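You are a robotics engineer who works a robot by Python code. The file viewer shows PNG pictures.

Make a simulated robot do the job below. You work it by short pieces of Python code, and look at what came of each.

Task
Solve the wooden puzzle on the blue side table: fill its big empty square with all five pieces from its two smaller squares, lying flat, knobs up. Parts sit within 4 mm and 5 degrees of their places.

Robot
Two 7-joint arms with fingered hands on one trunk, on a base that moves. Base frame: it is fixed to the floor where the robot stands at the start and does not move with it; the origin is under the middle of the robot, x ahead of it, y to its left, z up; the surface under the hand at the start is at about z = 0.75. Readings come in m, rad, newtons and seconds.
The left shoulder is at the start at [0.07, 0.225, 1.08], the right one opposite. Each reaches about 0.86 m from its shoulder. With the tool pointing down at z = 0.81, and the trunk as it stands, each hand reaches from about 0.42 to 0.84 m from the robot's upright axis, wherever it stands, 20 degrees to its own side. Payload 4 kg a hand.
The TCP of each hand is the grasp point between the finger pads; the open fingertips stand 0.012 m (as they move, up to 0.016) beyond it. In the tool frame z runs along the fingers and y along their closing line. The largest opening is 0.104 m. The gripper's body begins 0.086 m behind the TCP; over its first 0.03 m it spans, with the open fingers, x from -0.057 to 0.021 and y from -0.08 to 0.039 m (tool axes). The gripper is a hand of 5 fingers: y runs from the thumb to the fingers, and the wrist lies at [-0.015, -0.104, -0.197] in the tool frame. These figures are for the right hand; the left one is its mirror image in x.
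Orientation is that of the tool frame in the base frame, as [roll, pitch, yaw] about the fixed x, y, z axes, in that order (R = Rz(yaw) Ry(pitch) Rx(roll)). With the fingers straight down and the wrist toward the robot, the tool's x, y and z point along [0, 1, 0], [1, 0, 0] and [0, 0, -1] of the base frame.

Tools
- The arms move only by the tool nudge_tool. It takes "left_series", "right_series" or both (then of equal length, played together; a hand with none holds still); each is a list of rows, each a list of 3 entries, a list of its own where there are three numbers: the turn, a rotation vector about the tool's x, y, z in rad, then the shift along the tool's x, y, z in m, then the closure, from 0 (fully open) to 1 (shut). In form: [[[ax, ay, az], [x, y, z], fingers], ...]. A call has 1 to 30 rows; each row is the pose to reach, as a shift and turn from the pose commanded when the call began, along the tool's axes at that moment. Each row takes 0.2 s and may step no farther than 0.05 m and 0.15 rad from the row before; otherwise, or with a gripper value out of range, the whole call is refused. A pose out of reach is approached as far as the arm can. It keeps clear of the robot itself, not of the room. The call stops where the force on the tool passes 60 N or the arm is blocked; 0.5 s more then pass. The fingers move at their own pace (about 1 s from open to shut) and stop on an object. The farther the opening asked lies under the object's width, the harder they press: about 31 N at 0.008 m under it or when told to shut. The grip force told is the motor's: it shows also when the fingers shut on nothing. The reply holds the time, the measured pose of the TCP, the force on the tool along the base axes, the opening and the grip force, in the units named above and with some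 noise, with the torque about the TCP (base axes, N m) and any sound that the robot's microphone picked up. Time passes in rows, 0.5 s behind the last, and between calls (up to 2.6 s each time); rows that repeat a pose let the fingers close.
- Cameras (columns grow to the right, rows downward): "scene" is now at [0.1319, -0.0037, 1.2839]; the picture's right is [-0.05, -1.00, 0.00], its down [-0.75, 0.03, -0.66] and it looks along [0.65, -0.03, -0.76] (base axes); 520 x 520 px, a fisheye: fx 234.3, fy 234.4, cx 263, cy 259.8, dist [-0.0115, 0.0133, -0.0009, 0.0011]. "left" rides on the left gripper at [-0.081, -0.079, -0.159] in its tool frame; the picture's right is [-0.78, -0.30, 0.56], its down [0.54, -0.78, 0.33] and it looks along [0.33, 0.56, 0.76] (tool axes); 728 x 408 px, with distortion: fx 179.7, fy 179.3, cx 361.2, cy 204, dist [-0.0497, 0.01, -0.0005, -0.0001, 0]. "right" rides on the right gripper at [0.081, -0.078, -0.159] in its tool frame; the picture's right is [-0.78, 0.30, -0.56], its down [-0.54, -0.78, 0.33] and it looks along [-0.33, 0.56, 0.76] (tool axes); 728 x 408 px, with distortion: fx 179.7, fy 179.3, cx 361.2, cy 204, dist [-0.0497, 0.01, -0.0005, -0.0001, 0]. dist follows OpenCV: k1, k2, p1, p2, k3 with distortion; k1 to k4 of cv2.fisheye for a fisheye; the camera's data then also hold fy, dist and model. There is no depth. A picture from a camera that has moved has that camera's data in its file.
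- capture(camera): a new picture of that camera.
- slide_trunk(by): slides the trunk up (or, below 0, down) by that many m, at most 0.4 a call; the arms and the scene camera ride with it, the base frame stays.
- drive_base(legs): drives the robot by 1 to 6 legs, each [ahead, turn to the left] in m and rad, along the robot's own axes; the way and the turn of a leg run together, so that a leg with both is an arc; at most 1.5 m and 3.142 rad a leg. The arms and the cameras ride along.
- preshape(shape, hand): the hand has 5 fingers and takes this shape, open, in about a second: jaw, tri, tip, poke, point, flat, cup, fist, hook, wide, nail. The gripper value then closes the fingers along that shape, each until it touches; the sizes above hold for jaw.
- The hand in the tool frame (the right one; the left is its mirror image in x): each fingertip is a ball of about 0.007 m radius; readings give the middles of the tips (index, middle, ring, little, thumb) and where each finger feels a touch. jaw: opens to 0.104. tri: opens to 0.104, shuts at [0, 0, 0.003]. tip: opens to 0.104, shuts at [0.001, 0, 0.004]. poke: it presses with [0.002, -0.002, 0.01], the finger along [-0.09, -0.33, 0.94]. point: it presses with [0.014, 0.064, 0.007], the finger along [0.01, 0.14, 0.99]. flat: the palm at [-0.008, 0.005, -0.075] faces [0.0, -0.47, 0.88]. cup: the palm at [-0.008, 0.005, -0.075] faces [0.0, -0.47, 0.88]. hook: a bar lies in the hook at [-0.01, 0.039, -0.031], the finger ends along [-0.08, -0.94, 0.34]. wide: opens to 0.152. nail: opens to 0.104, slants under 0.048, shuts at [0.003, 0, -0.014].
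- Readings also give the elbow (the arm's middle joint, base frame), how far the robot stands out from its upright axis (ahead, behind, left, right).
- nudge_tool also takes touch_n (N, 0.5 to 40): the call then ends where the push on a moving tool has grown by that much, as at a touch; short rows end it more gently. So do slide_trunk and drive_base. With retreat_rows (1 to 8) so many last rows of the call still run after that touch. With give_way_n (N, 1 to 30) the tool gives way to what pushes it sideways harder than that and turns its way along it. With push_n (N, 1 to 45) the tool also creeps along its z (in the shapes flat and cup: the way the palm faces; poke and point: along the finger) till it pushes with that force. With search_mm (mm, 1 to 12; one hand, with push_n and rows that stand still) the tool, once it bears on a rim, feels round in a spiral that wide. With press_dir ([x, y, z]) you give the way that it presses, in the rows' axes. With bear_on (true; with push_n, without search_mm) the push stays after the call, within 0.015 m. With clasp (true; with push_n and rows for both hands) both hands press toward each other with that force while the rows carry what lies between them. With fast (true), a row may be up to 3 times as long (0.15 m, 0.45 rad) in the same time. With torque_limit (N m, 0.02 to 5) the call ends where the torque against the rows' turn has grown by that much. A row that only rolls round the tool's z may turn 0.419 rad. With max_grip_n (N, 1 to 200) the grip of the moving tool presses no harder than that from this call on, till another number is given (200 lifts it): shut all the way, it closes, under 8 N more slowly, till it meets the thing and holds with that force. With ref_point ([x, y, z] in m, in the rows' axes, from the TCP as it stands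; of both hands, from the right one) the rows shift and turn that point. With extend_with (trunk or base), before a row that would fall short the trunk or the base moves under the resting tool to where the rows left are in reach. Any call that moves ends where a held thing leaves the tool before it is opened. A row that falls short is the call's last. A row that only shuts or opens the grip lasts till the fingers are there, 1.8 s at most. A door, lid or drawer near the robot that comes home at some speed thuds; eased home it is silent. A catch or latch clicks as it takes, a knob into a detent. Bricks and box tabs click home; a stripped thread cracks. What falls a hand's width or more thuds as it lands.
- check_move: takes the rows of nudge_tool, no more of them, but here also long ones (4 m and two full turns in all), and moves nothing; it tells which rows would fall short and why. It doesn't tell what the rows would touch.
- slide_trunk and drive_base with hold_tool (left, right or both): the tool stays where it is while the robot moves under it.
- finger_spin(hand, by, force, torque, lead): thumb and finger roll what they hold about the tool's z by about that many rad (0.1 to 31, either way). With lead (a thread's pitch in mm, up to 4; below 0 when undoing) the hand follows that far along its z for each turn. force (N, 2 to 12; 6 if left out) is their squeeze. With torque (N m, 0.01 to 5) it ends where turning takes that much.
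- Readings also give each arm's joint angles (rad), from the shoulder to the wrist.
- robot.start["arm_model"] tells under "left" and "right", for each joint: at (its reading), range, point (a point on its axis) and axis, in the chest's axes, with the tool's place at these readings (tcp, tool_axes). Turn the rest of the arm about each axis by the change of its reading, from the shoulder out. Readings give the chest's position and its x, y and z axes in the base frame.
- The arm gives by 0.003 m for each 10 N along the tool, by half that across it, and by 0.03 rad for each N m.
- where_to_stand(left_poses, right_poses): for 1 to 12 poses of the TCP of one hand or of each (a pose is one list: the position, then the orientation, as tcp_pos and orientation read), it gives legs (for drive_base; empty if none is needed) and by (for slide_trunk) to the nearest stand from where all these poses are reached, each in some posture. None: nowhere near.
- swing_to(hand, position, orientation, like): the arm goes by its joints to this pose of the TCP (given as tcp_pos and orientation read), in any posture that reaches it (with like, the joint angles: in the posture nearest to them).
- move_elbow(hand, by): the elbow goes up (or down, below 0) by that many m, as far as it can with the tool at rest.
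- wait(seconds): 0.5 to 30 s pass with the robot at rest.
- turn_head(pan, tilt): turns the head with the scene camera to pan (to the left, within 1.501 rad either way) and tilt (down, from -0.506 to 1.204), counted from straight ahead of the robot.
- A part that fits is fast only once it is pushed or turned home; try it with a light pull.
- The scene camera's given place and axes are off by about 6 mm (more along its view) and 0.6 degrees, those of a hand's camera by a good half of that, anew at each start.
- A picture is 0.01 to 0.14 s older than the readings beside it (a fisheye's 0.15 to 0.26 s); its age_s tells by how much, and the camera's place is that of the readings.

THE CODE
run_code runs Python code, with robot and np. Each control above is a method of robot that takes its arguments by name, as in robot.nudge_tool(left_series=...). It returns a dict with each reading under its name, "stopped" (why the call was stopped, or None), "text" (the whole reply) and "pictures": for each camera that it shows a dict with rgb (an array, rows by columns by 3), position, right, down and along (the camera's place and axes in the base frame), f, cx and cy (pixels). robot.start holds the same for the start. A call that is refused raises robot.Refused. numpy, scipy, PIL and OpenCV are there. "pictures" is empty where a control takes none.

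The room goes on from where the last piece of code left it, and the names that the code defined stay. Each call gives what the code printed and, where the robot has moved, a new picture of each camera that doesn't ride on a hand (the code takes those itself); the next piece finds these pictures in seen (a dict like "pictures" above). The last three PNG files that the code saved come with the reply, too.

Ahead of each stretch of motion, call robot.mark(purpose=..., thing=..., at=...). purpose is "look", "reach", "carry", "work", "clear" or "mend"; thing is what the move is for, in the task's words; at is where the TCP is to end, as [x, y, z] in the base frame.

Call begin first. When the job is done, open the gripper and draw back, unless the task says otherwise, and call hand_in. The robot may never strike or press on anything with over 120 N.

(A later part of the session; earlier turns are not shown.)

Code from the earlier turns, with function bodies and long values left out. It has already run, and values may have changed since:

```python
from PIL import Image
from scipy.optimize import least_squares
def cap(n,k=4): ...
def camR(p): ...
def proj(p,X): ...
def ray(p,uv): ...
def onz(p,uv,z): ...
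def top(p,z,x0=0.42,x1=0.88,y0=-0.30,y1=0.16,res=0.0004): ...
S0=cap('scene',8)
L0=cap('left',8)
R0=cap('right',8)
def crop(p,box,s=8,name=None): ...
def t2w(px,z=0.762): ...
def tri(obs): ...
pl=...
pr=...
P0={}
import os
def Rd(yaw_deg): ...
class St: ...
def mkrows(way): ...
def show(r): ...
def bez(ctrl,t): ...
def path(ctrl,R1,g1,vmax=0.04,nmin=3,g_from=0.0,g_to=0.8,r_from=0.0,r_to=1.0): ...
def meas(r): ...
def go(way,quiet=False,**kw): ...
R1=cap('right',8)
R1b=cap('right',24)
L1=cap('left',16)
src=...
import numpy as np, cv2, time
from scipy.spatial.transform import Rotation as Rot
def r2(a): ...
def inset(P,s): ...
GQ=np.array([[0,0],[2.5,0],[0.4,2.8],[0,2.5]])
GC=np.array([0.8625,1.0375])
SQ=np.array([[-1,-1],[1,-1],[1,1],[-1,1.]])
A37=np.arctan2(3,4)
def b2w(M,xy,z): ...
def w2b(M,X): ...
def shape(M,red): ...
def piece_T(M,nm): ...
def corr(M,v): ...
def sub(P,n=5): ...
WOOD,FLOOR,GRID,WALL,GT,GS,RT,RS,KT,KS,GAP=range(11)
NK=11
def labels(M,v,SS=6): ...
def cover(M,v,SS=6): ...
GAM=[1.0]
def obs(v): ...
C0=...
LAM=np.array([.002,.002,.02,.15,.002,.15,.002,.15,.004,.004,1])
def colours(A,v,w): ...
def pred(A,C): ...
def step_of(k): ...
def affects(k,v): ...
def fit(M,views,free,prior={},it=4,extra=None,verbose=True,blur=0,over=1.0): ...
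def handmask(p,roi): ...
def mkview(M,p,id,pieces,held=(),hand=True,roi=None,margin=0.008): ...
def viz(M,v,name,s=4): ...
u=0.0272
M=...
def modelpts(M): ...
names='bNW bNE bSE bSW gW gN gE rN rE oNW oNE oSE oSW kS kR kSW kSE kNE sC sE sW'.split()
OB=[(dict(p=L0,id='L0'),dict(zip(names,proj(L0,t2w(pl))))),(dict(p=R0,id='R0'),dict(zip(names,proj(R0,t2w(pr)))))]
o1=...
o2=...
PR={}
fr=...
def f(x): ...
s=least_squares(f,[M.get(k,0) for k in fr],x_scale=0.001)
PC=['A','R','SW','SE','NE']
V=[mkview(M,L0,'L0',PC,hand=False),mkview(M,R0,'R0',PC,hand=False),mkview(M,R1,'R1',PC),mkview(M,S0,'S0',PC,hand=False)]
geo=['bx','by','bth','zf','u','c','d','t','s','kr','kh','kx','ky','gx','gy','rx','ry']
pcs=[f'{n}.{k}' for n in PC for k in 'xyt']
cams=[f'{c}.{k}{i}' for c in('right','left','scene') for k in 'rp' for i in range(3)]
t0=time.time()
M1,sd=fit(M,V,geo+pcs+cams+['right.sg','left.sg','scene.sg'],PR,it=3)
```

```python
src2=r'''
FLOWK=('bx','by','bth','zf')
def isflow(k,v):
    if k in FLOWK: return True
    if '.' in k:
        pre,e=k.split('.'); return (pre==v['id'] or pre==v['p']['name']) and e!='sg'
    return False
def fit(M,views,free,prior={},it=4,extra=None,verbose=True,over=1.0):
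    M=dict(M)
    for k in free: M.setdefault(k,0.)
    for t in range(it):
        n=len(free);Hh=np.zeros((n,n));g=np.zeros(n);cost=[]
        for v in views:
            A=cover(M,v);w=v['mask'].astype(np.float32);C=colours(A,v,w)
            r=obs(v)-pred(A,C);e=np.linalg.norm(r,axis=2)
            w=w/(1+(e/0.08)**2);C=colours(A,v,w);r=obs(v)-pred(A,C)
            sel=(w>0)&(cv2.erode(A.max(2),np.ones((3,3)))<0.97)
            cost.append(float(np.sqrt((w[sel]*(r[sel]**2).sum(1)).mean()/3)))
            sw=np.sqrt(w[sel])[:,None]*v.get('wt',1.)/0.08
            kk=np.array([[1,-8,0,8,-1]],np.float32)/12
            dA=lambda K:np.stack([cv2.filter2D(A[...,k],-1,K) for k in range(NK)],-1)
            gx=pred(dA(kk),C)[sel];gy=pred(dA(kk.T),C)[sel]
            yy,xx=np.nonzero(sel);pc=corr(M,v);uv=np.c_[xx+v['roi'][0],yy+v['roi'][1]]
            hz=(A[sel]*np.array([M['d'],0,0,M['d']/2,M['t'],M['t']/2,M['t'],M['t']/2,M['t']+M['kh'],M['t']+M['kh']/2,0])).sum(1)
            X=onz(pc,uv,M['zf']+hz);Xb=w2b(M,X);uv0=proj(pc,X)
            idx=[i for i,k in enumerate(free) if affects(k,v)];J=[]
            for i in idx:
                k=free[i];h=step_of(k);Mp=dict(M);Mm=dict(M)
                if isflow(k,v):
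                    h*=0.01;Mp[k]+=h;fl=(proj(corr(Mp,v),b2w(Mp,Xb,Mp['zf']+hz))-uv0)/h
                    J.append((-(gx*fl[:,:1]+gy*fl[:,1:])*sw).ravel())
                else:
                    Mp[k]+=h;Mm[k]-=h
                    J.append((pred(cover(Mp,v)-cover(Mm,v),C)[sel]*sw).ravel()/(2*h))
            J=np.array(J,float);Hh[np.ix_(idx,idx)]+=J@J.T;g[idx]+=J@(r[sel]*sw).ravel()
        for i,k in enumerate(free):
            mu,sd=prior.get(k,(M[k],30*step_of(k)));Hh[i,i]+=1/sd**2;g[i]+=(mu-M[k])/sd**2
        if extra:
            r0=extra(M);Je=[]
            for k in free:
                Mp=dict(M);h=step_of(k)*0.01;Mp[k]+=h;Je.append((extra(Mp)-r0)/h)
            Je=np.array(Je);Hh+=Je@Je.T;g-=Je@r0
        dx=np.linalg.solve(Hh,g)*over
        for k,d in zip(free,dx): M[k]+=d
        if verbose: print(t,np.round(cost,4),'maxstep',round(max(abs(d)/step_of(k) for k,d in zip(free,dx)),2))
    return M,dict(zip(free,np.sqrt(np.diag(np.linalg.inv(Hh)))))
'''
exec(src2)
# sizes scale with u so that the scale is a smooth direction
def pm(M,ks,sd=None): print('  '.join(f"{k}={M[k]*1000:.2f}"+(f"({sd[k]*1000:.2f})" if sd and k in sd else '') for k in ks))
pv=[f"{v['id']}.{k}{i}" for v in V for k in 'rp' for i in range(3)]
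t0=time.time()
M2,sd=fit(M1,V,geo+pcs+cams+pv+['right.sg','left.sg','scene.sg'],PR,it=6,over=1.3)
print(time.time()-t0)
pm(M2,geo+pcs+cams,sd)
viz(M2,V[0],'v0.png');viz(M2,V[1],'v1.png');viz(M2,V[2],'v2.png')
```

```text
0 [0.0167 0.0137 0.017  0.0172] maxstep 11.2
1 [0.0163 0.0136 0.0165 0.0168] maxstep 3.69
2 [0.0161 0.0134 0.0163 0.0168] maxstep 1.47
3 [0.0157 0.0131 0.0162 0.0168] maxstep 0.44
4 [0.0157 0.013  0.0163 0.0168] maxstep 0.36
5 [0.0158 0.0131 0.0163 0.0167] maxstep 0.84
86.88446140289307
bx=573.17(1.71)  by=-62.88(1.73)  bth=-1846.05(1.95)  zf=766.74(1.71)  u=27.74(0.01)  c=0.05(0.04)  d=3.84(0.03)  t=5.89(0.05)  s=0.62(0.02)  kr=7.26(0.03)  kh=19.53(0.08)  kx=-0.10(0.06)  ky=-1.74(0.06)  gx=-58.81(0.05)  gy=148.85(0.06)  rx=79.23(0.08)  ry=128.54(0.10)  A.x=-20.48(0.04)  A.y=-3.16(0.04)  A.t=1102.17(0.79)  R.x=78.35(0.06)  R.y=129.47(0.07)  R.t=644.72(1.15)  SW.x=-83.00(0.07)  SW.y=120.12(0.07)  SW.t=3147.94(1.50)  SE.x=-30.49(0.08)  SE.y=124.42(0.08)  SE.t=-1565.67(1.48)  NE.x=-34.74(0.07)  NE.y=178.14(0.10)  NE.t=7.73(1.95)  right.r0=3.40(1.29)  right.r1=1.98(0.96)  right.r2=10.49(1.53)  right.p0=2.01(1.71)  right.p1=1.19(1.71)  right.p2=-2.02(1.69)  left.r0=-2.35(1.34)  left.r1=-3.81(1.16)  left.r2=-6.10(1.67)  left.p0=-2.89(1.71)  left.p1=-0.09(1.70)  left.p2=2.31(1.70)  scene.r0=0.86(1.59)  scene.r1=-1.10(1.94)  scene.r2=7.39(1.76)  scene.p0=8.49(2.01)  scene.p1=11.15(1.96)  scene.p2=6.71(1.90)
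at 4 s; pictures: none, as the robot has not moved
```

View /workdir/runs/start0/v2.png

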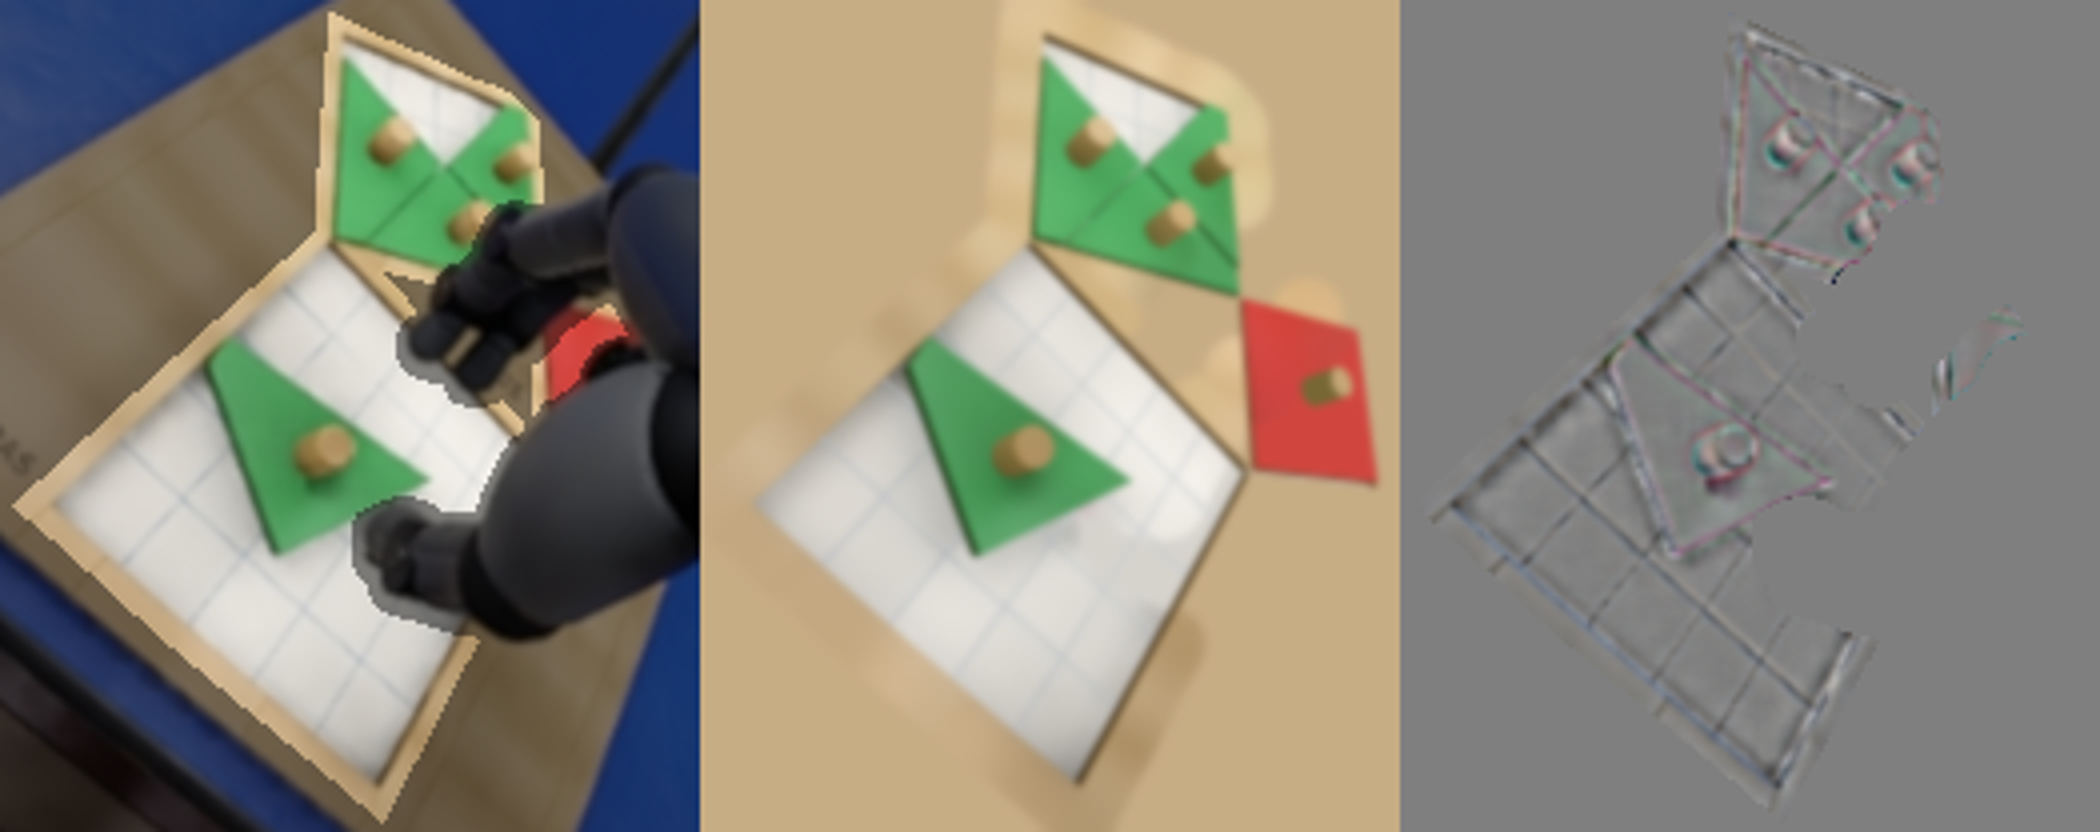

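View /workdir/runs/start0/v0.png

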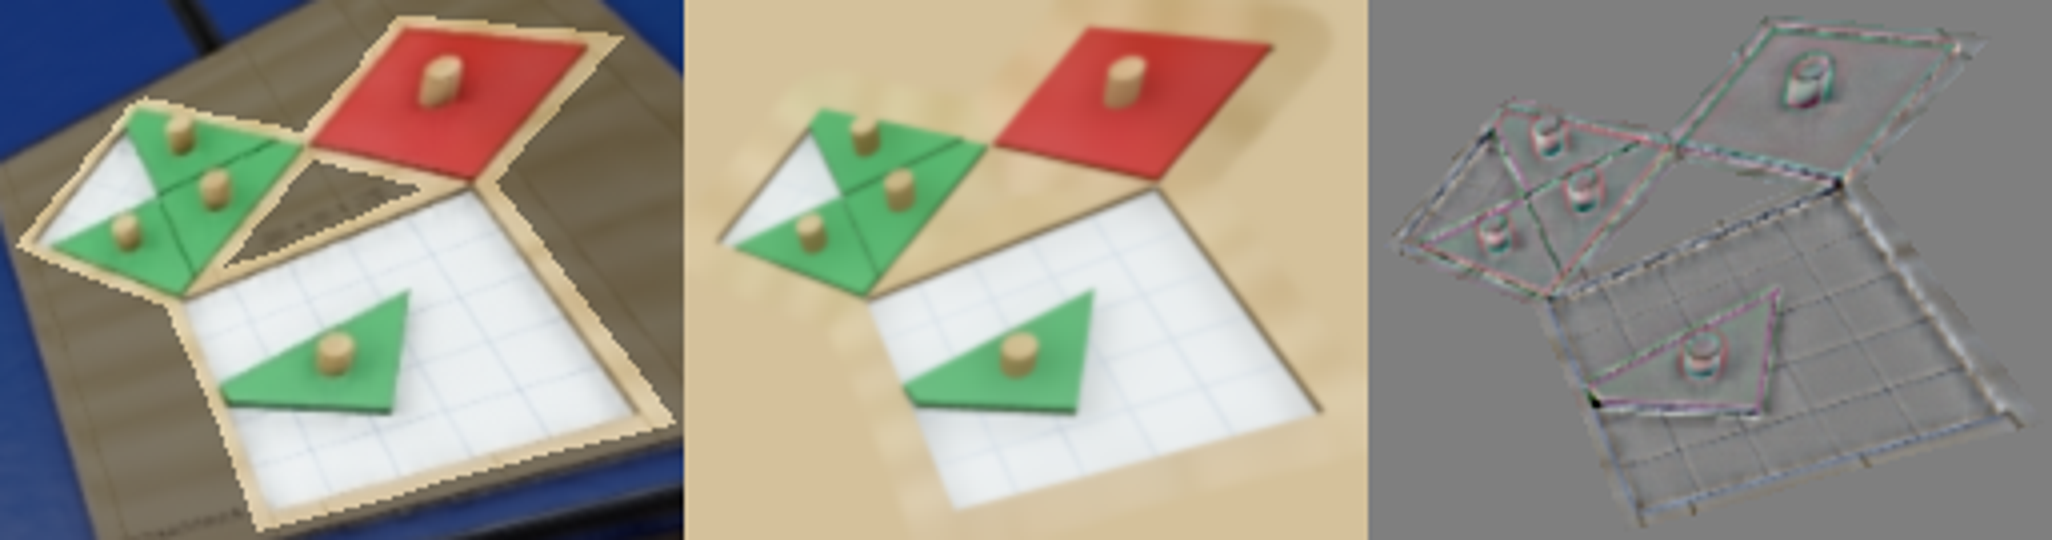

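```python
def resid(M,v):
    A=cover(M,v);w=v['mask'].astype(np.float32);C=colours(A,v,w);P=np.clip(pred(A,C),1e-4,None)**(1/GAM[0]);I=obs(v)**(1/GAM[0])
    sel=(w>0)&(cv2.erode(A.max(2),np.ones((3,3)))<0.97)
    return np.sqrt(((P-I)[sel]**2).mean())
print([resid(M2,v) for v in V])
C0[GRID]=np.array([140,160,190])/255; LAM[GRID]=0.005
GAM[0]=2.2
t0=time.time()
M3,sd=fit(M2,V[:3],geo+pcs+cams[:12]+pv[:18]+['right.sg','left.sg'],PR,it=6,over=1.3)
print(time.time()-t0,[resid(M3,v) for v in V])
pm(M3,geo+pcs+cams+['right.sg','left.sg'],sd)
viz(M3,V[0],'v0.png');viz(M3,V[1],'v1.png');viz(M3,V[2],'v2.png')
CAMT=np.array([0.081,-0.078,-0.159])
def tcp_of(p,read):
    return meas(read)
def overlay(M,p,pts,box,name,s=14,rad=None,id='x'):
    pc=corr(M,dict(p=p,id=id));im=np.array(crop(p,box,s))
    for X in pts:
        for q,col in ((pc,(255,255,0)),(p,(255,0,0))):
            uv=(proj(q,X)-box[:2]+0.5)*s-0.5
            cv2.circle(im,tuple(np.round(uv).astype(int)),3,col,-1)
            if rad:
                d=X-q['position'];d/=np.linalg.norm(d);a=np.cross(d,[0,0,1]);a/=np.linalg.norm(a);b=np.cross(d,a)
                th=np.linspace(0,2*np.pi,40)[:,None];c=(proj(q,X+rad*(np.cos(th)*a+np.sin(th)*b))-box[:2]+0.5)*s-0.5
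                cv2.polylines(im,[np.round(c).astype(np.int32)],True,col,1)
    Image.fromarray(im).save(name)
pt,Rt=meas(R1['read'])
print(R1['position']-Rt.apply(CAMT),pt)
overlay(M3,R1,[pt+Rt.apply(f) for f in np.array(R1['read']['right_fingertips'])[[0,1,4]]],(330,195,400,290),'o.png',rad=0.007)
```

```text
[np.float32(0.01906115), np.float32(0.014468928), np.float32(0.018422114), np.float32(0.023085613)]
0 [0.021  0.0184 0.0206] maxstep 4.6
1 [0.0208 0.018  0.0201] maxstep 1.08
2 [0.0208 0.018  0.02  ] maxstep 0.52
3 [0.0208 0.0181 0.0199] maxstep 0.66
4 [0.0209 0.018  0.0201] maxstep 0.36
5 [0.0208 0.018  0.0201] maxstep 0.27
78.08021664619446 [np.float32(0.023442168), np.float32(0.015575014), np.float32(0.022084573), np.float32(0.035649307)]
bx=572.11(1.78)  by=-64.24(1.79)  bth=-1845.85(1.95)  zf=764.91(1.77)  u=27.81(0.01)  c=-0.18(0.03)  d=3.55(0.02)  t=5.47(0.04)  s=0.23(0.02)  kr=7.05(0.04)  kh=19.45(0.08)  kx=-0.04(0.06)  ky=-1.91(0.06)  gx=-59.00(0.04)  gy=148.51(0.05)  rx=79.72(0.08)  ry=128.12(0.09)  A.x=-20.54(0.04)  A.y=-2.95(0.03)  A.t=1099.27(0.81)  R.x=78.63(0.06)  R.y=129.94(0.06)  R.t=642.66(0.89)  SW.x=-83.18(0.06)  SW.y=120.56(0.06)  SW.t=3146.40(1.16)  SE.x=-30.01(0.06)  SE.y=124.97(0.06)  SE.t=-1566.14(1.19)  NE.x=-34.73(0.07)  NE.y=178.98(0.08)  NE.t=3.00(1.53)  right.r0=1.81(1.27)  right.r1=2.18(0.92)  right.r2=10.33(1.52)  right.p0=1.75(1.77)  right.p1=2.71(1.78)  right.p2=-1.03(1.76)  left.r0=-3.40(1.32)  left.r1=-1.62(1.10)  left.r2=-4.52(1.65)  left.p0=-2.08(1.77)  left.p1=-0.08(1.77)  left.p2=2.67(1.77)  scene.r0=0.86  scene.r1=-1.10  scene.r2=7.39  scene.p0=8.49  scene.p1=11.15  scene.p2=6.71  right.sg=1006.83(6.19)  left.sg=815.10(6.77)
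[ 0.56806966 -0.0460429   0.84970551] [ 0.568  -0.0461  0.8515]
at 4 s; pictures: o.png
```

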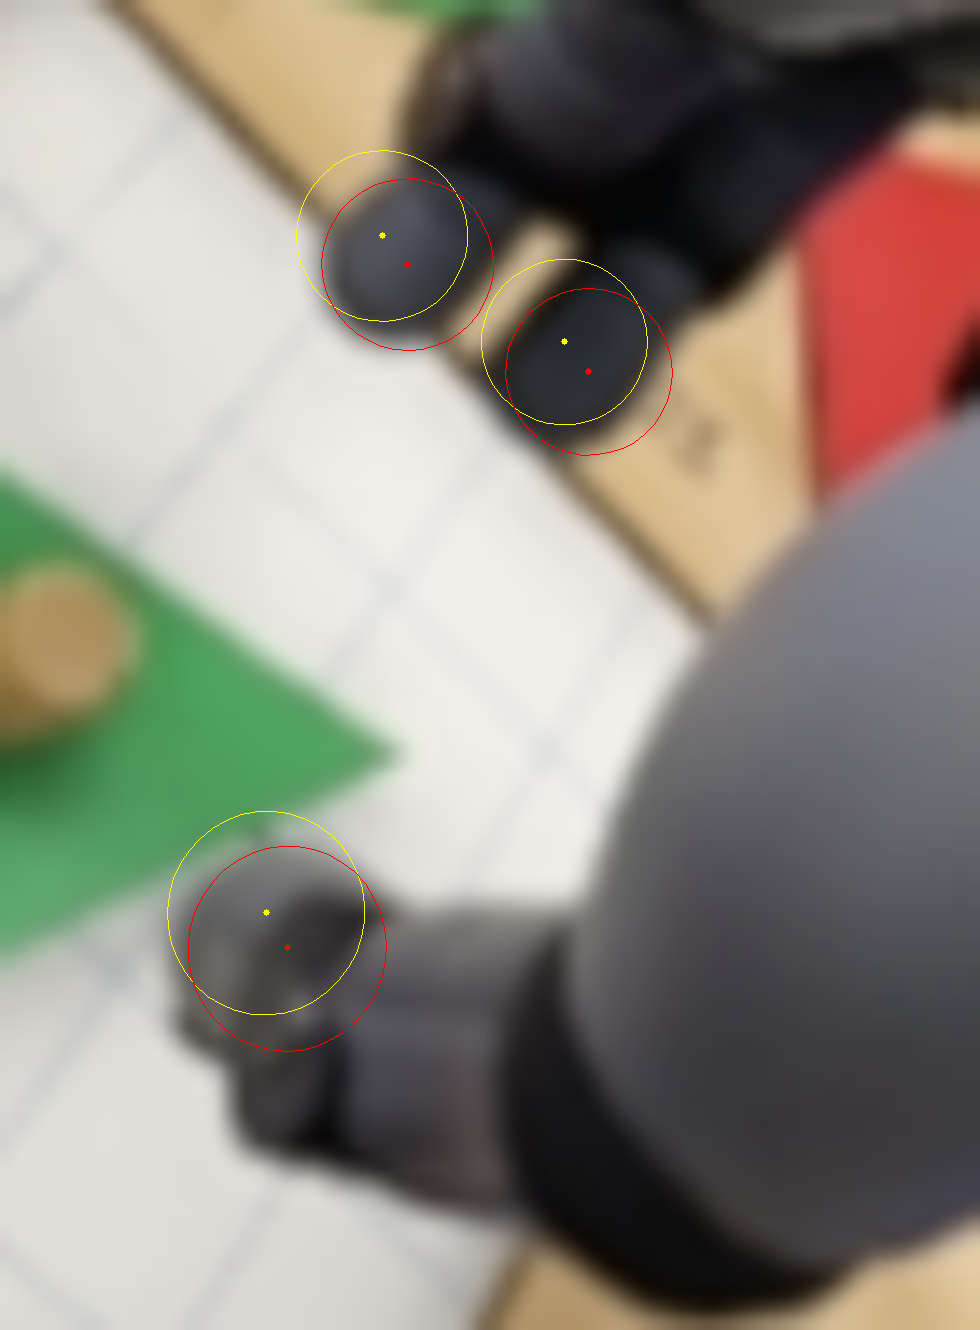

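View /workdir/runs/start0/v2.png

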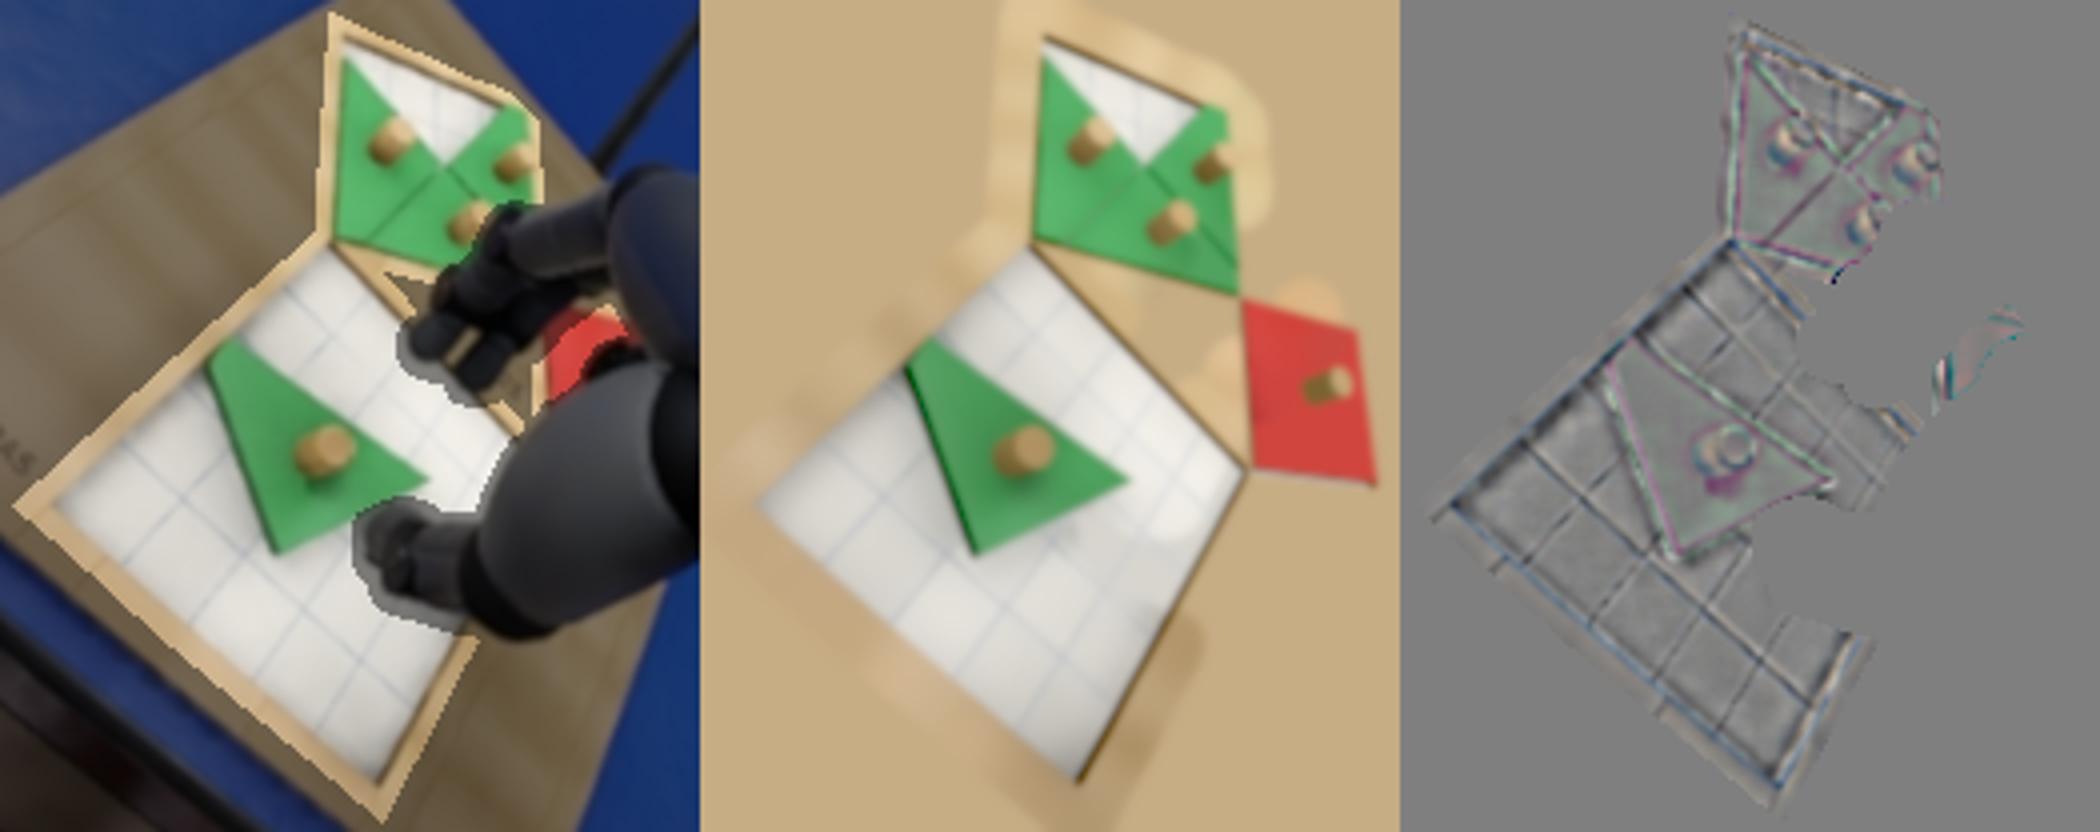

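View /workdir/runs/start0/o.png

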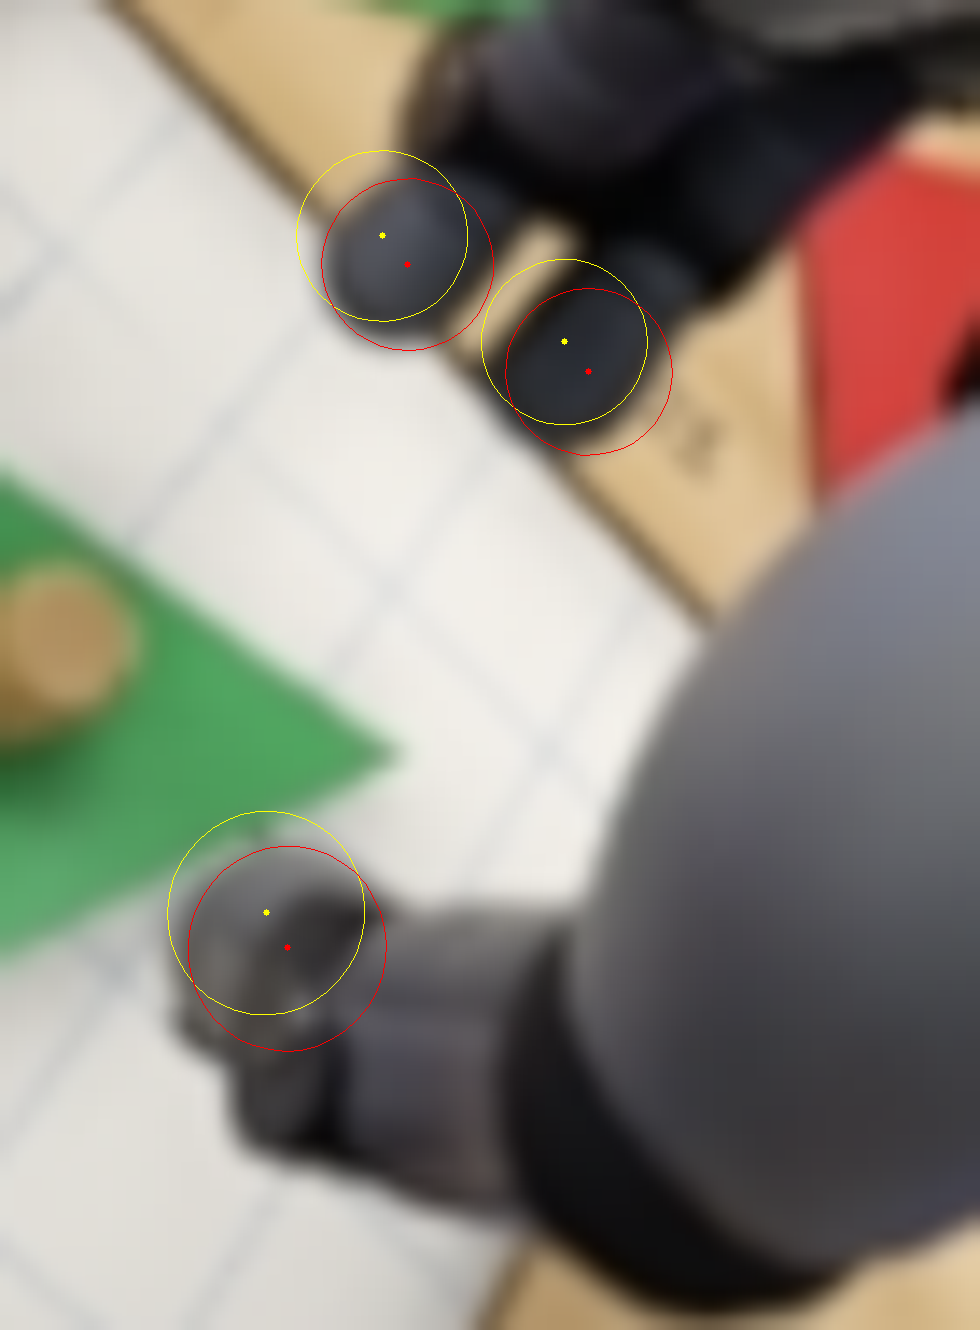

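```python
GAM[0]=1.0
src=src.replace("(SQ*[0.0005,n*u/2]+[(i-n/2)*u,0])@r2(aa).T+cen","(SQ*[0.0005,n*u/2]+[(i-n/2)*M['ug'],0])@r2(aa).T+cen+[M['gox'],M['goy']]")
exec(src);exec(src2)
C0[GRID]=np.array([140,160,190])/255; LAM[GRID]=0.005
p0,Rt0=meas(robot.start); Rt0=Rot.from_euler('xyz',[3.1410,0.001,1.571]) 
p0,Rt0=meas(robot.start)
CAMT=Rt0.inv().apply(R0['position']-p0); CAMR=Rt0.inv()*Rot.from_matrix(camR(R0)); print(CAMT,CAMR.as_matrix().T)
def tcp_from(p):
    Rt=Rot.from_matrix(camR(p))*CAMR.inv(); return p['position']-Rt.apply(CAMT),Rt
pt,Rt=tcp_from(R1);print(pt,Rt.as_euler('xyz'))
FT=[]
for f_,px in zip(np.array(R1['read']['right_fingertips'])[[0,1]],((405,255),(570,370))):
    FT.append((R1,pt+Rt.apply(f_),(np.array(px)+0.5)/14-0.5+[330,195]))
def extra(M):
    return np.concatenate([(proj(corr(M,dict(p=p,id='x')),X)-uv)/0.8 for p,X,uv in FT])
M2.update(ug=M2['u'],gox=0,goy=0)
geo2=geo+['ug','gox','goy']
M3,sd=fit(M2,V[:3],geo2+pcs+cams[:12]+pv[:18]+['right.sg','left.sg'],PR,it=6,over=1.3,extra=extra)
pm(M3,geo2+pcs+cams+['right.sg','left.sg'],sd);print(extra(M3))
def knobw(M,nm,h=0.011):
    R,o=piece_T(M,nm);Q,k=shape(M,nm[0]=='R');return R@np.r_[k,M['t']+h]+o
print(knobw(M3,'A'))
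overlay(M3,R1,[pt+Rt.apply(f) for f in np.array(R1['read']['right_fingertips'])[[0,1,4]]],(330,195,400,290),'o.png',rad=0.007)
viz(M3,V[2],'v2.png')
```

```text
[ 0.08105613 -0.07812873 -0.16000577] [[-0.77654096  0.29812182 -0.55507434]
 [-0.53492451 -0.77745145  0.33079452]
 [-0.33292628  0.55379836  0.76319556]]
[ 0.56832204 -0.04610245  0.84876118] [3.13928844e+00 1.06599031e-03 1.57110210e+00]
0 [0.0157 0.0129 0.0159] maxstep 8.19
1 [0.0158 0.013  0.0156] maxstep 2.54
2 [0.0158 0.0131 0.0155] maxstep 0.92
3 [0.0157 0.0131 0.0155] maxstep 0.43
4 [0.0159 0.0131 0.0155] maxstep 0.39
5 [0.0159 0.0131 0.0156] maxstep 0.66
bx=572.64(1.06)  by=-61.48(0.92)  bth=-1845.72(1.97)  zf=764.54(1.43)  u=27.80(0.01)  c=-0.12(0.03)  d=3.44(0.02)  t=5.43(0.05)  s=0.58(0.02)  kr=7.27(0.04)  kh=19.72(0.08)  kx=-0.13(0.06)  ky=-1.78(0.06)  gx=-58.96(0.05)  gy=148.86(0.06)  rx=79.53(0.09)  ry=128.23(0.11)  ug=27.76(0.07)  gox=-0.05(0.10)  goy=-1.10(0.12)  A.x=-20.56(0.04)  A.y=-3.16(0.04)  A.t=1100.24(0.88)  R.x=78.42(0.06)  R.y=129.48(0.07)  R.t=643.88(1.04)  SW.x=-83.18(0.06)  SW.y=120.18(0.07)  SW.t=3146.72(1.24)  SE.x=-30.50(0.07)  SE.y=124.51(0.08)  SE.t=-1568.39(1.39)  NE.x=-34.80(0.08)  NE.y=178.16(0.09)  NE.t=5.67(1.68)  right.r0=3.83(1.30)  right.r1=1.46(0.96)  right.r2=10.15(1.54)  right.p0=-0.46(0.65)  right.p1=1.73(0.68)  right.p2=-1.09(1.75)  left.r0=-3.25(1.36)  left.r1=-3.51(1.16)  left.r2=-5.63(1.67)  left.p0=-2.94(1.28)  left.p1=1.51(0.97)  left.p2=4.04(1.44)  scene.r0=0.86  scene.r1=-1.10  scene.r2=7.39  scene.p0=8.49  scene.p1=11.15  scene.p2=6.71  right.sg=929.55(7.55)  left.sg=730.19(7.73)
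[-0.98217185  0.36049469  0.33068685 -0.59686013]
[ 0.57388012 -0.04206115  0.78097007]
at 4 s; pictures: o.png
```

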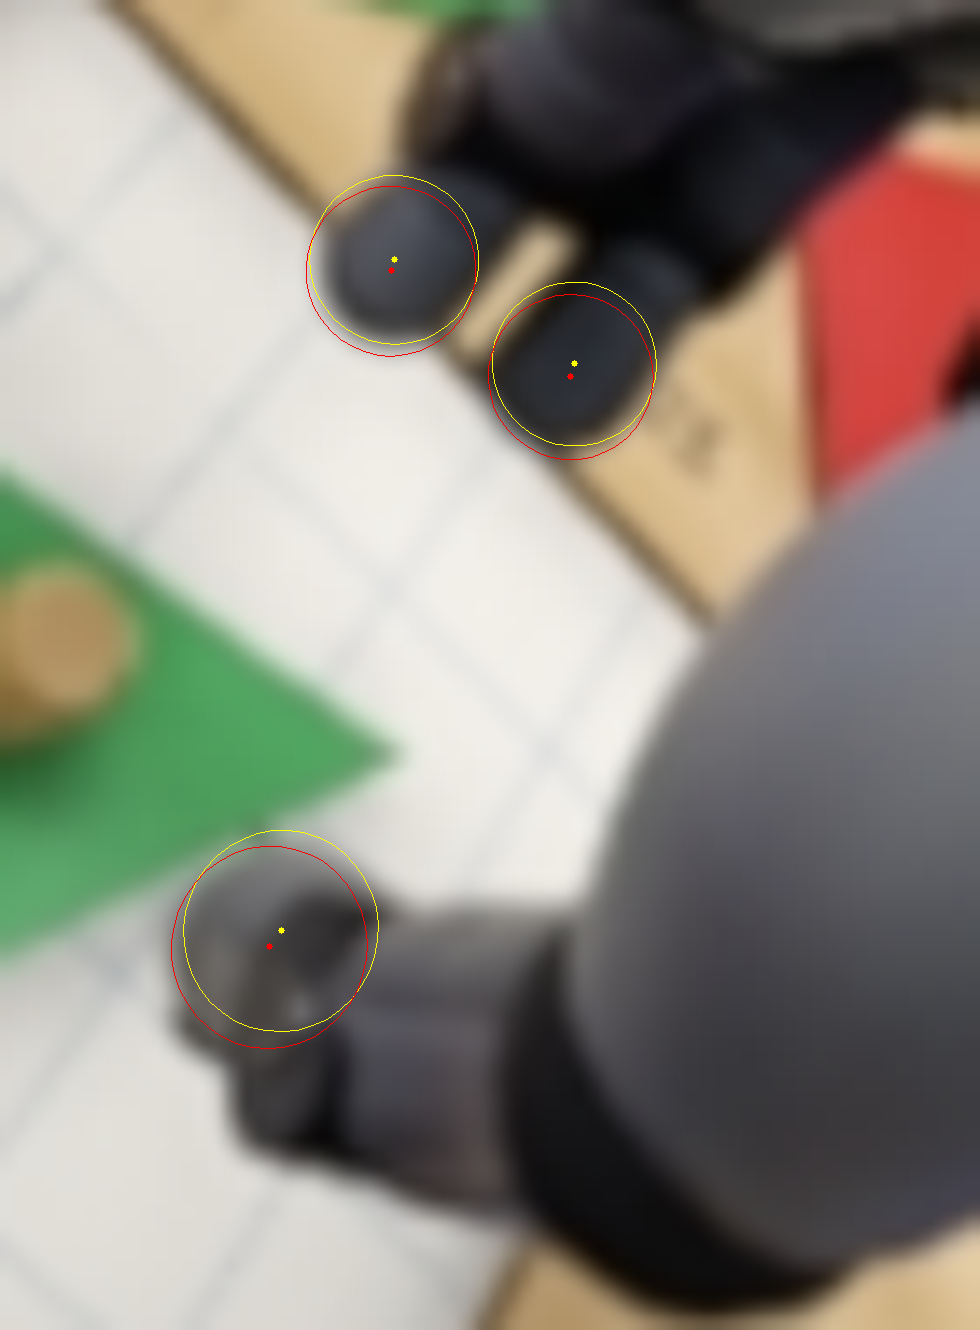

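View /workdir/runs/start0/v2.png

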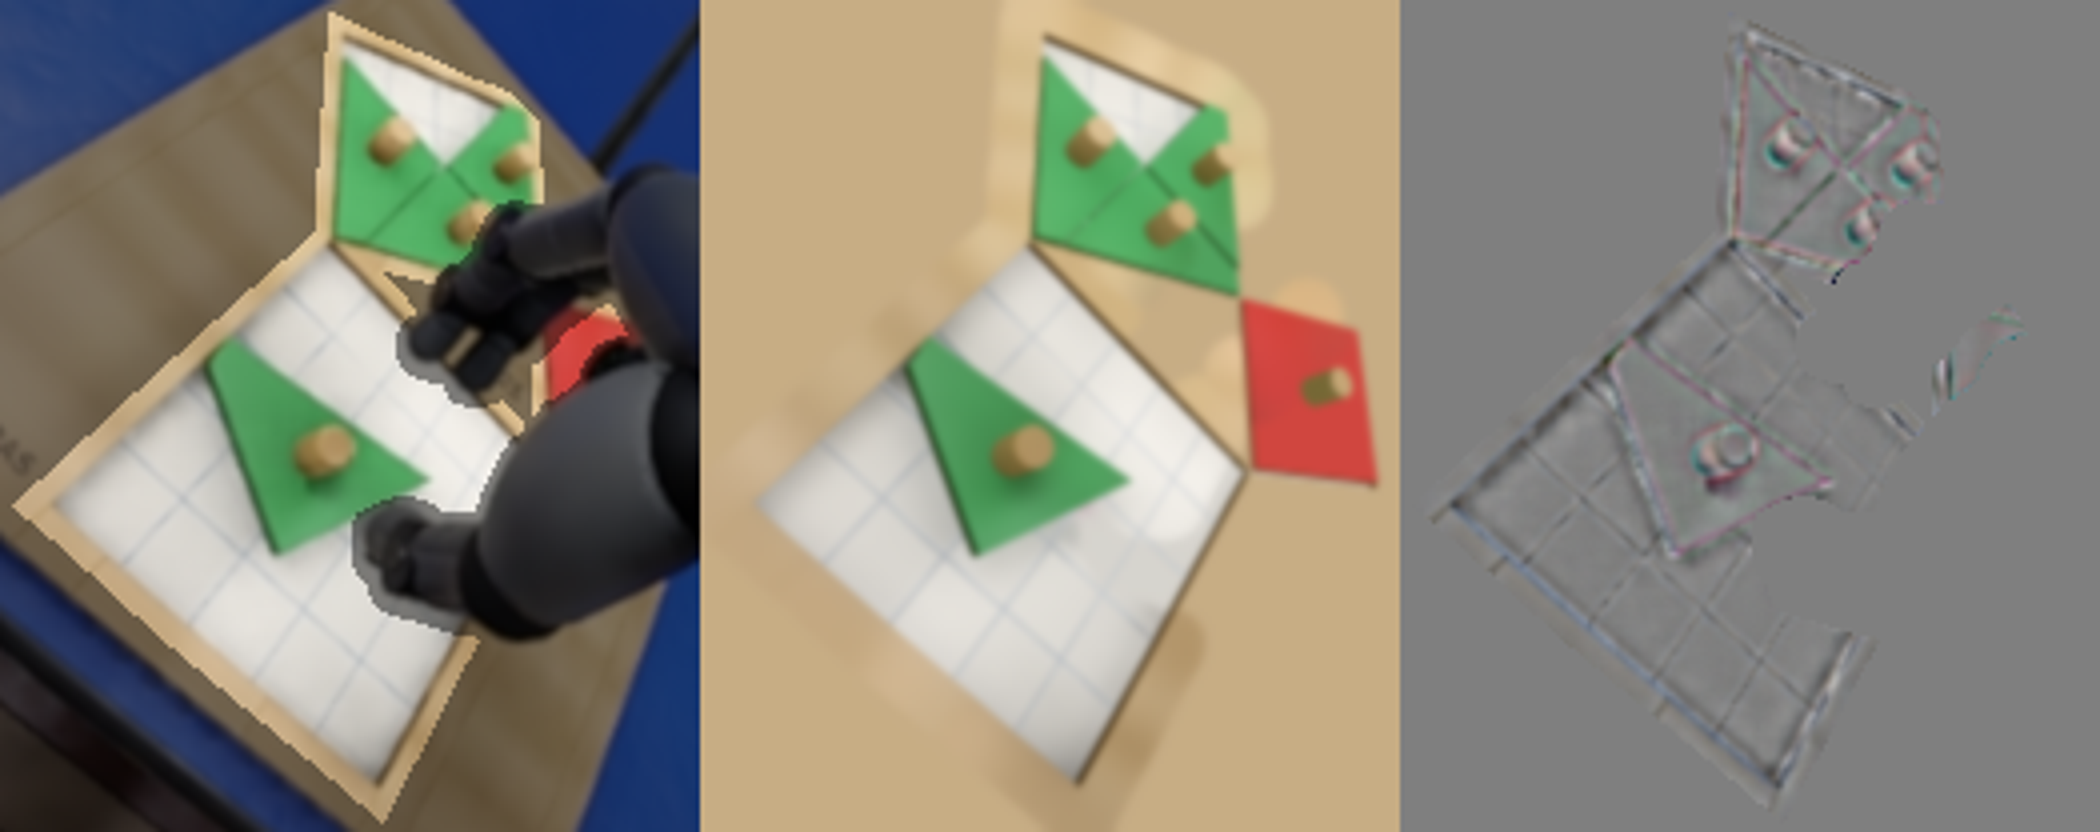

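```python
k=knobw(M3,'A')
tgt=np.array([k[0]-0.0013+0.0005,k[1]-0.0003,0.7875])
robot.mark(purpose='reach',thing='green piece lying askew in the big square',at=list(map(float,tgt)))
w=path([tgt+[0,0,0.03],tgt],Rd(90),0.70,vmax=0.02)
r=go(w)
R2=cap('right',16);R2['read']=r;print(tcp_from(R2)[0])
crop(R2,(300,185,400,295),12,'a.png')
```

```text
stopped None
t 5.3
right_tcp_pos [0.5735, -0.043, 0.7884]
right_orientation [3.14, 0.001, 1.571]
right_wrist_force [-0.5, -0.2, 0.2]
right_moment [-0.02, 0.01, 0.01]
right_grip_width 0.0315
right_gripper_force 0.0
right_fingertips [[0.0082, 0.0217, 0.0039], [-0.0087, 0.0233, 0.0043], [-0.0253, -0.0076, -0.0563], [-0.0369, -0.0082, -0.0624], [0.0, -0.0232, 0.0027]]
right_joint angles [1.154, 0.431, -1.34, 1.745, -2.548, 1.468, -1.894]
right_elbow [0.351, -0.3435, 0.9551]
robot x, y, heading [0.0049, -0.0032, -0.001]
chest position [0.0002, -0.0006, 1.0808]
cmd [ 0.5731 -0.0424  0.7875] [180.   0.  90.]
[ 0.57376349 -0.04173445  0.78714868]
at 5 s; pictures: scene, a.png
```

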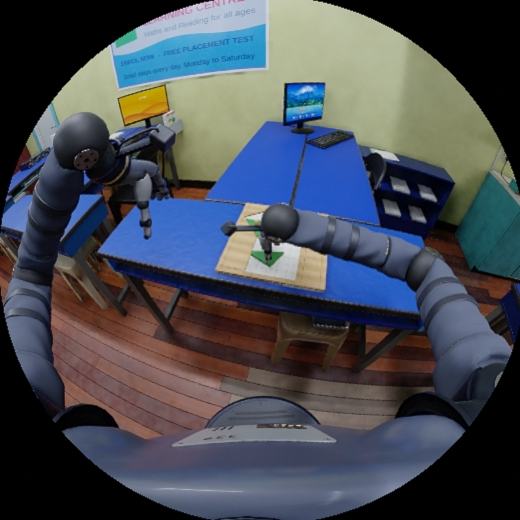

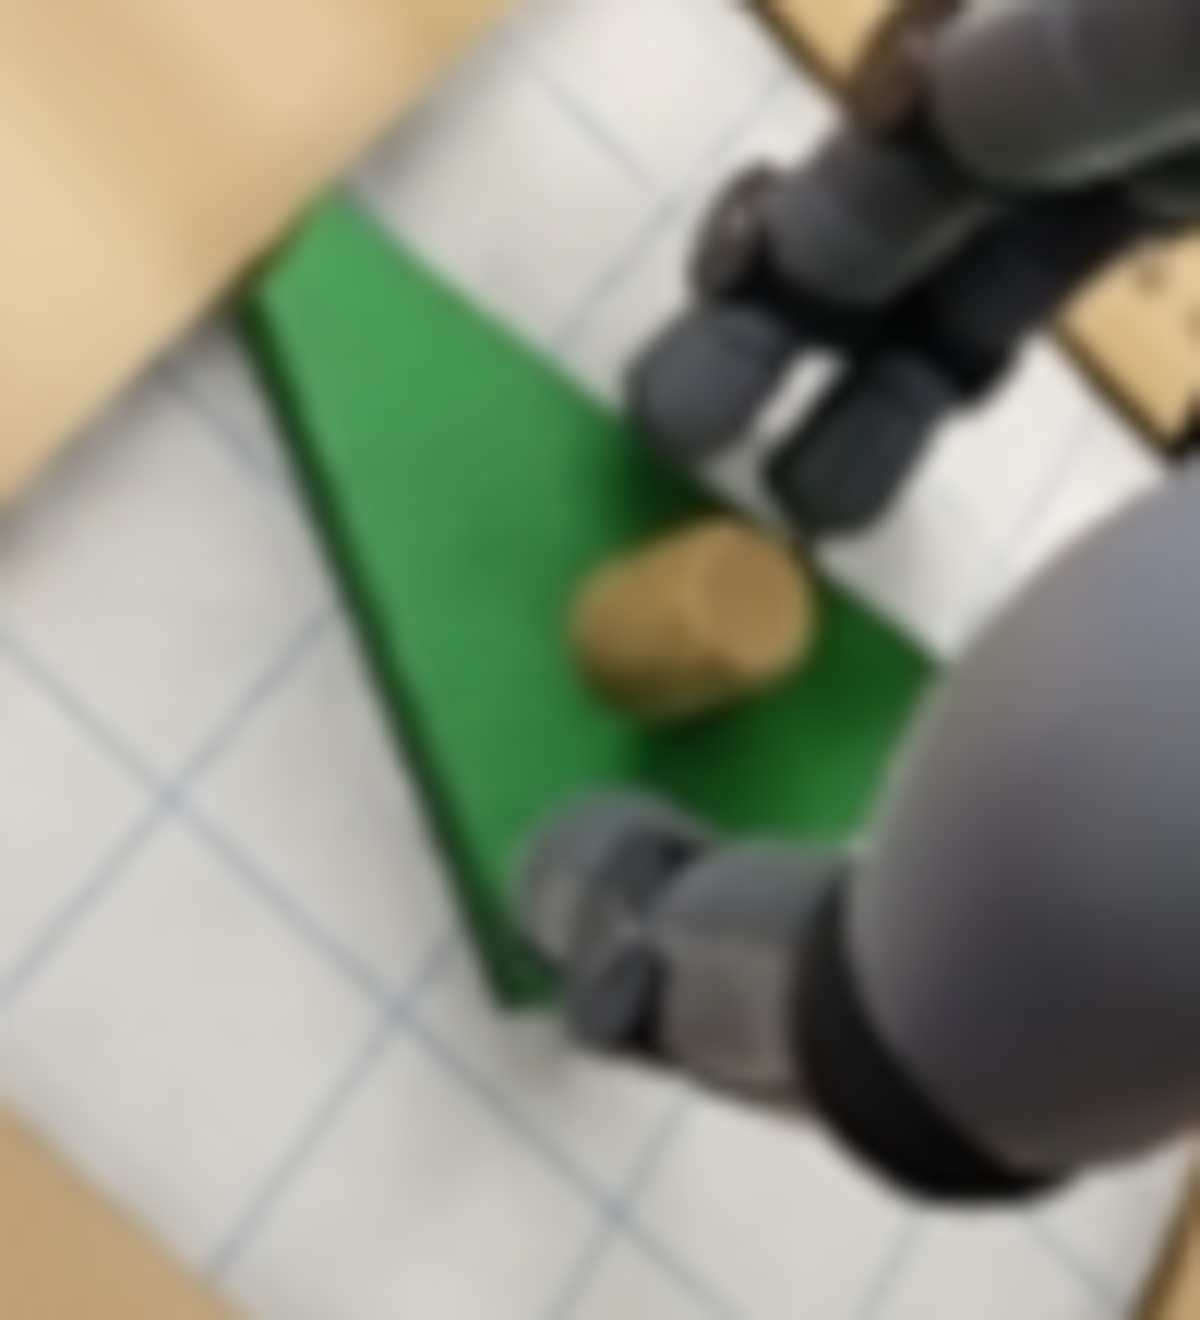

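```python
src2=src2.replace("J=np.array(J,float);Hh","""J=np.array(J,float)
            Nn=[]
            for kc in (WALL,GS,RS,GRID):
                if A[sel][:,kc].sum()>3:
                    cc=np.clip(v['G'][kc],0.02,1) if kc!=GRID else np.array([1,.8,.5]);Nn.append((A[sel][:,kc:kc+1]*cc*sw).ravel())
            if Nn and v.get('nuis',True):
                Qn=np.linalg.qr(np.array(Nn,float).T)[0];J=J-(J@Qn)@Qn.T*0.9
            Hh""")
exec(src2)
def handmask(p,roi):
    x0,y0,x1,y1=roi;I=p['rgb'][y0:y1,x0:x1];mx=I.max(2);mn=I.min(2)
    m=(((mx-mn)<30)&(mx<150)&(I[...,2]>I[...,1]-13)|((mx<45)&(I[...,1]-I[...,0]<15))|((I[...,2]>I[...,0]+8)&(I[...,2]>I[...,1]+5)&(mx<175))).astype(np.uint8)
    m=cv2.morphologyEx(m,cv2.MORPH_OPEN,np.ones((4,4),np.uint8))
    n,lab,stt,_=cv2.connectedComponentsWithStats(m);m=np.isin(lab,[i for i in range(1,n) if stt[i,4]>60]).astype(np.uint8)
    m=cv2.morphologyEx(m,cv2.MORPH_CLOSE,np.ones((5,5),np.uint8))
    return cv2.dilate(m,cv2.getStructuringElement(cv2.MORPH_ELLIPSE,(9,9)))>0
def addv(M,p,id,pieces,held=(),sr=0.0006,sp=0.0003,**kw):
    v=mkview(M,p,id,pieces,held,**kw)
    for i in range(3): PR[f"{id}.r{i}"]=(0,sr);PR[f"{id}.p{i}"]=(0,sp)
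    return v
def pvk(vs): return [f"{v['id']}.{k}{i}" for v in vs for k in 'rp' for i in range(3)]
vR2=addv(M3,R2,'R2',PC)
pt,Rt=tcp_from(R2)
for f_,px in zip(np.array(R2['read']['right_fingertips'])[[0,1]],((700,385),(838,462))):
    FT.append((R2,pt+Rt.apply(f_),(np.array(px)+0.5)/12-0.5+[300,185]))
VS=V[:3]+[vR2]
M3.update(gox=0,goy=0)
M4,sd=fit(M3,VS,geo+['ug']+pcs+cams[:12]+pvk(VS)+['right.sg','left.sg'],PR,it=6,over=1.2,extra=extra)
pm(M4,geo2+pcs+cams[:12]+pvk(VS)+['right.sg','left.sg'],sd);print(extra(M4))
print(knobw(M4,'A'),Rt.inv().apply(knobw(M4,'A')-pt))
viz(M4,vR2,'v2.png')
```

```text
0 [0.0161 0.0131 0.016  0.0255] maxstep 1.6
1 [0.0161 0.0132 0.0158 0.0198] maxstep 0.53
2 [0.016  0.0133 0.0157 0.018 ] maxstep 0.41
3 [0.016  0.0133 0.0156 0.0177] maxstep 0.43
4 [0.016  0.0133 0.0156 0.0176] maxstep 0.22
5 [0.016  0.0133 0.0156 0.0175] maxstep 0.27
bx=572.82(0.97)  by=-60.59(0.81)  bth=-1847.29(1.80)  zf=765.15(1.39)  u=27.77(0.01)  c=-0.08(0.03)  d=3.37(0.03)  t=5.52(0.05)  s=0.54(0.02)  kr=7.28(0.03)  kh=19.70(0.07)  kx=-0.06(0.05)  ky=-1.89(0.05)  gx=-58.71(0.04)  gy=149.04(0.06)  rx=79.70(0.08)  ry=128.26(0.11)  ug=28.02(0.05)  gox=0.00  goy=0.00  A.x=-20.46(0.04)  A.y=-3.04(0.03)  A.t=1100.84(0.73)  R.x=78.36(0.06)  R.y=129.47(0.07)  R.t=643.90(1.05)  SW.x=-82.94(0.06)  SW.y=120.20(0.06)  SW.t=3146.05(1.20)  SE.x=-30.34(0.06)  SE.y=124.53(0.07)  SE.t=-1565.45(1.30)  NE.x=-34.65(0.07)  NE.y=178.08(0.09)  NE.t=3.99(1.58)  right.r0=5.11(1.13)  right.r1=0.68(0.78)  right.r2=11.54(1.40)  right.p0=-0.54(0.48)  right.p1=2.04(0.52)  right.p2=-0.91(1.74)  left.r0=-1.84(1.28)  left.r1=-4.23(1.12)  left.r2=-4.72(1.58)  left.p0=-3.43(1.22)  left.p1=1.66(0.87)  left.p2=4.23(1.39)  L0.r0=-0.03(0.60)  L0.r1=-0.08(0.59)  L0.r2=-0.08(0.60)  L0.p0=-0.05(0.30)  L0.p1=0.02(0.30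)  L0.p2=0.06(0.30)  R0.r0=-1.59(0.46)  R0.r1=0.50(0.51)  R0.r2=1.61(0.47)  R0.p0=0.13(0.24)  R0.p1=-0.11(0.26)  R0.p2=-0.07(0.25)  R1.r0=0.90(0.46)  R1.r1=-0.01(0.50)  R1.r2=-0.19(0.43)  R1.p0=0.03(0.21)  R1.p1=-0.65(0.21)  R1.p2=-0.51(0.20)  R2.r0=0.76(0.44)  R2.r1=-0.42(0.50)  R2.r2=-1.22(0.42)  R2.p0=-0.10(0.21)  R2.p1=0.81(0.21)  R2.p2=0.56(0.20)  right.sg=965.92(6.12)  left.sg=738.99(8.10)
[-0.71628499  0.32388785  0.62265802 -0.63513653 -0.30477253  0.17881198
 -0.29671044 -0.12073998]
[ 0.57415102 -0.04142112  0.78167509] [0.00032069 0.00037775 0.00547385]
at 5 s; pictures: none, as the robot has not moved
```

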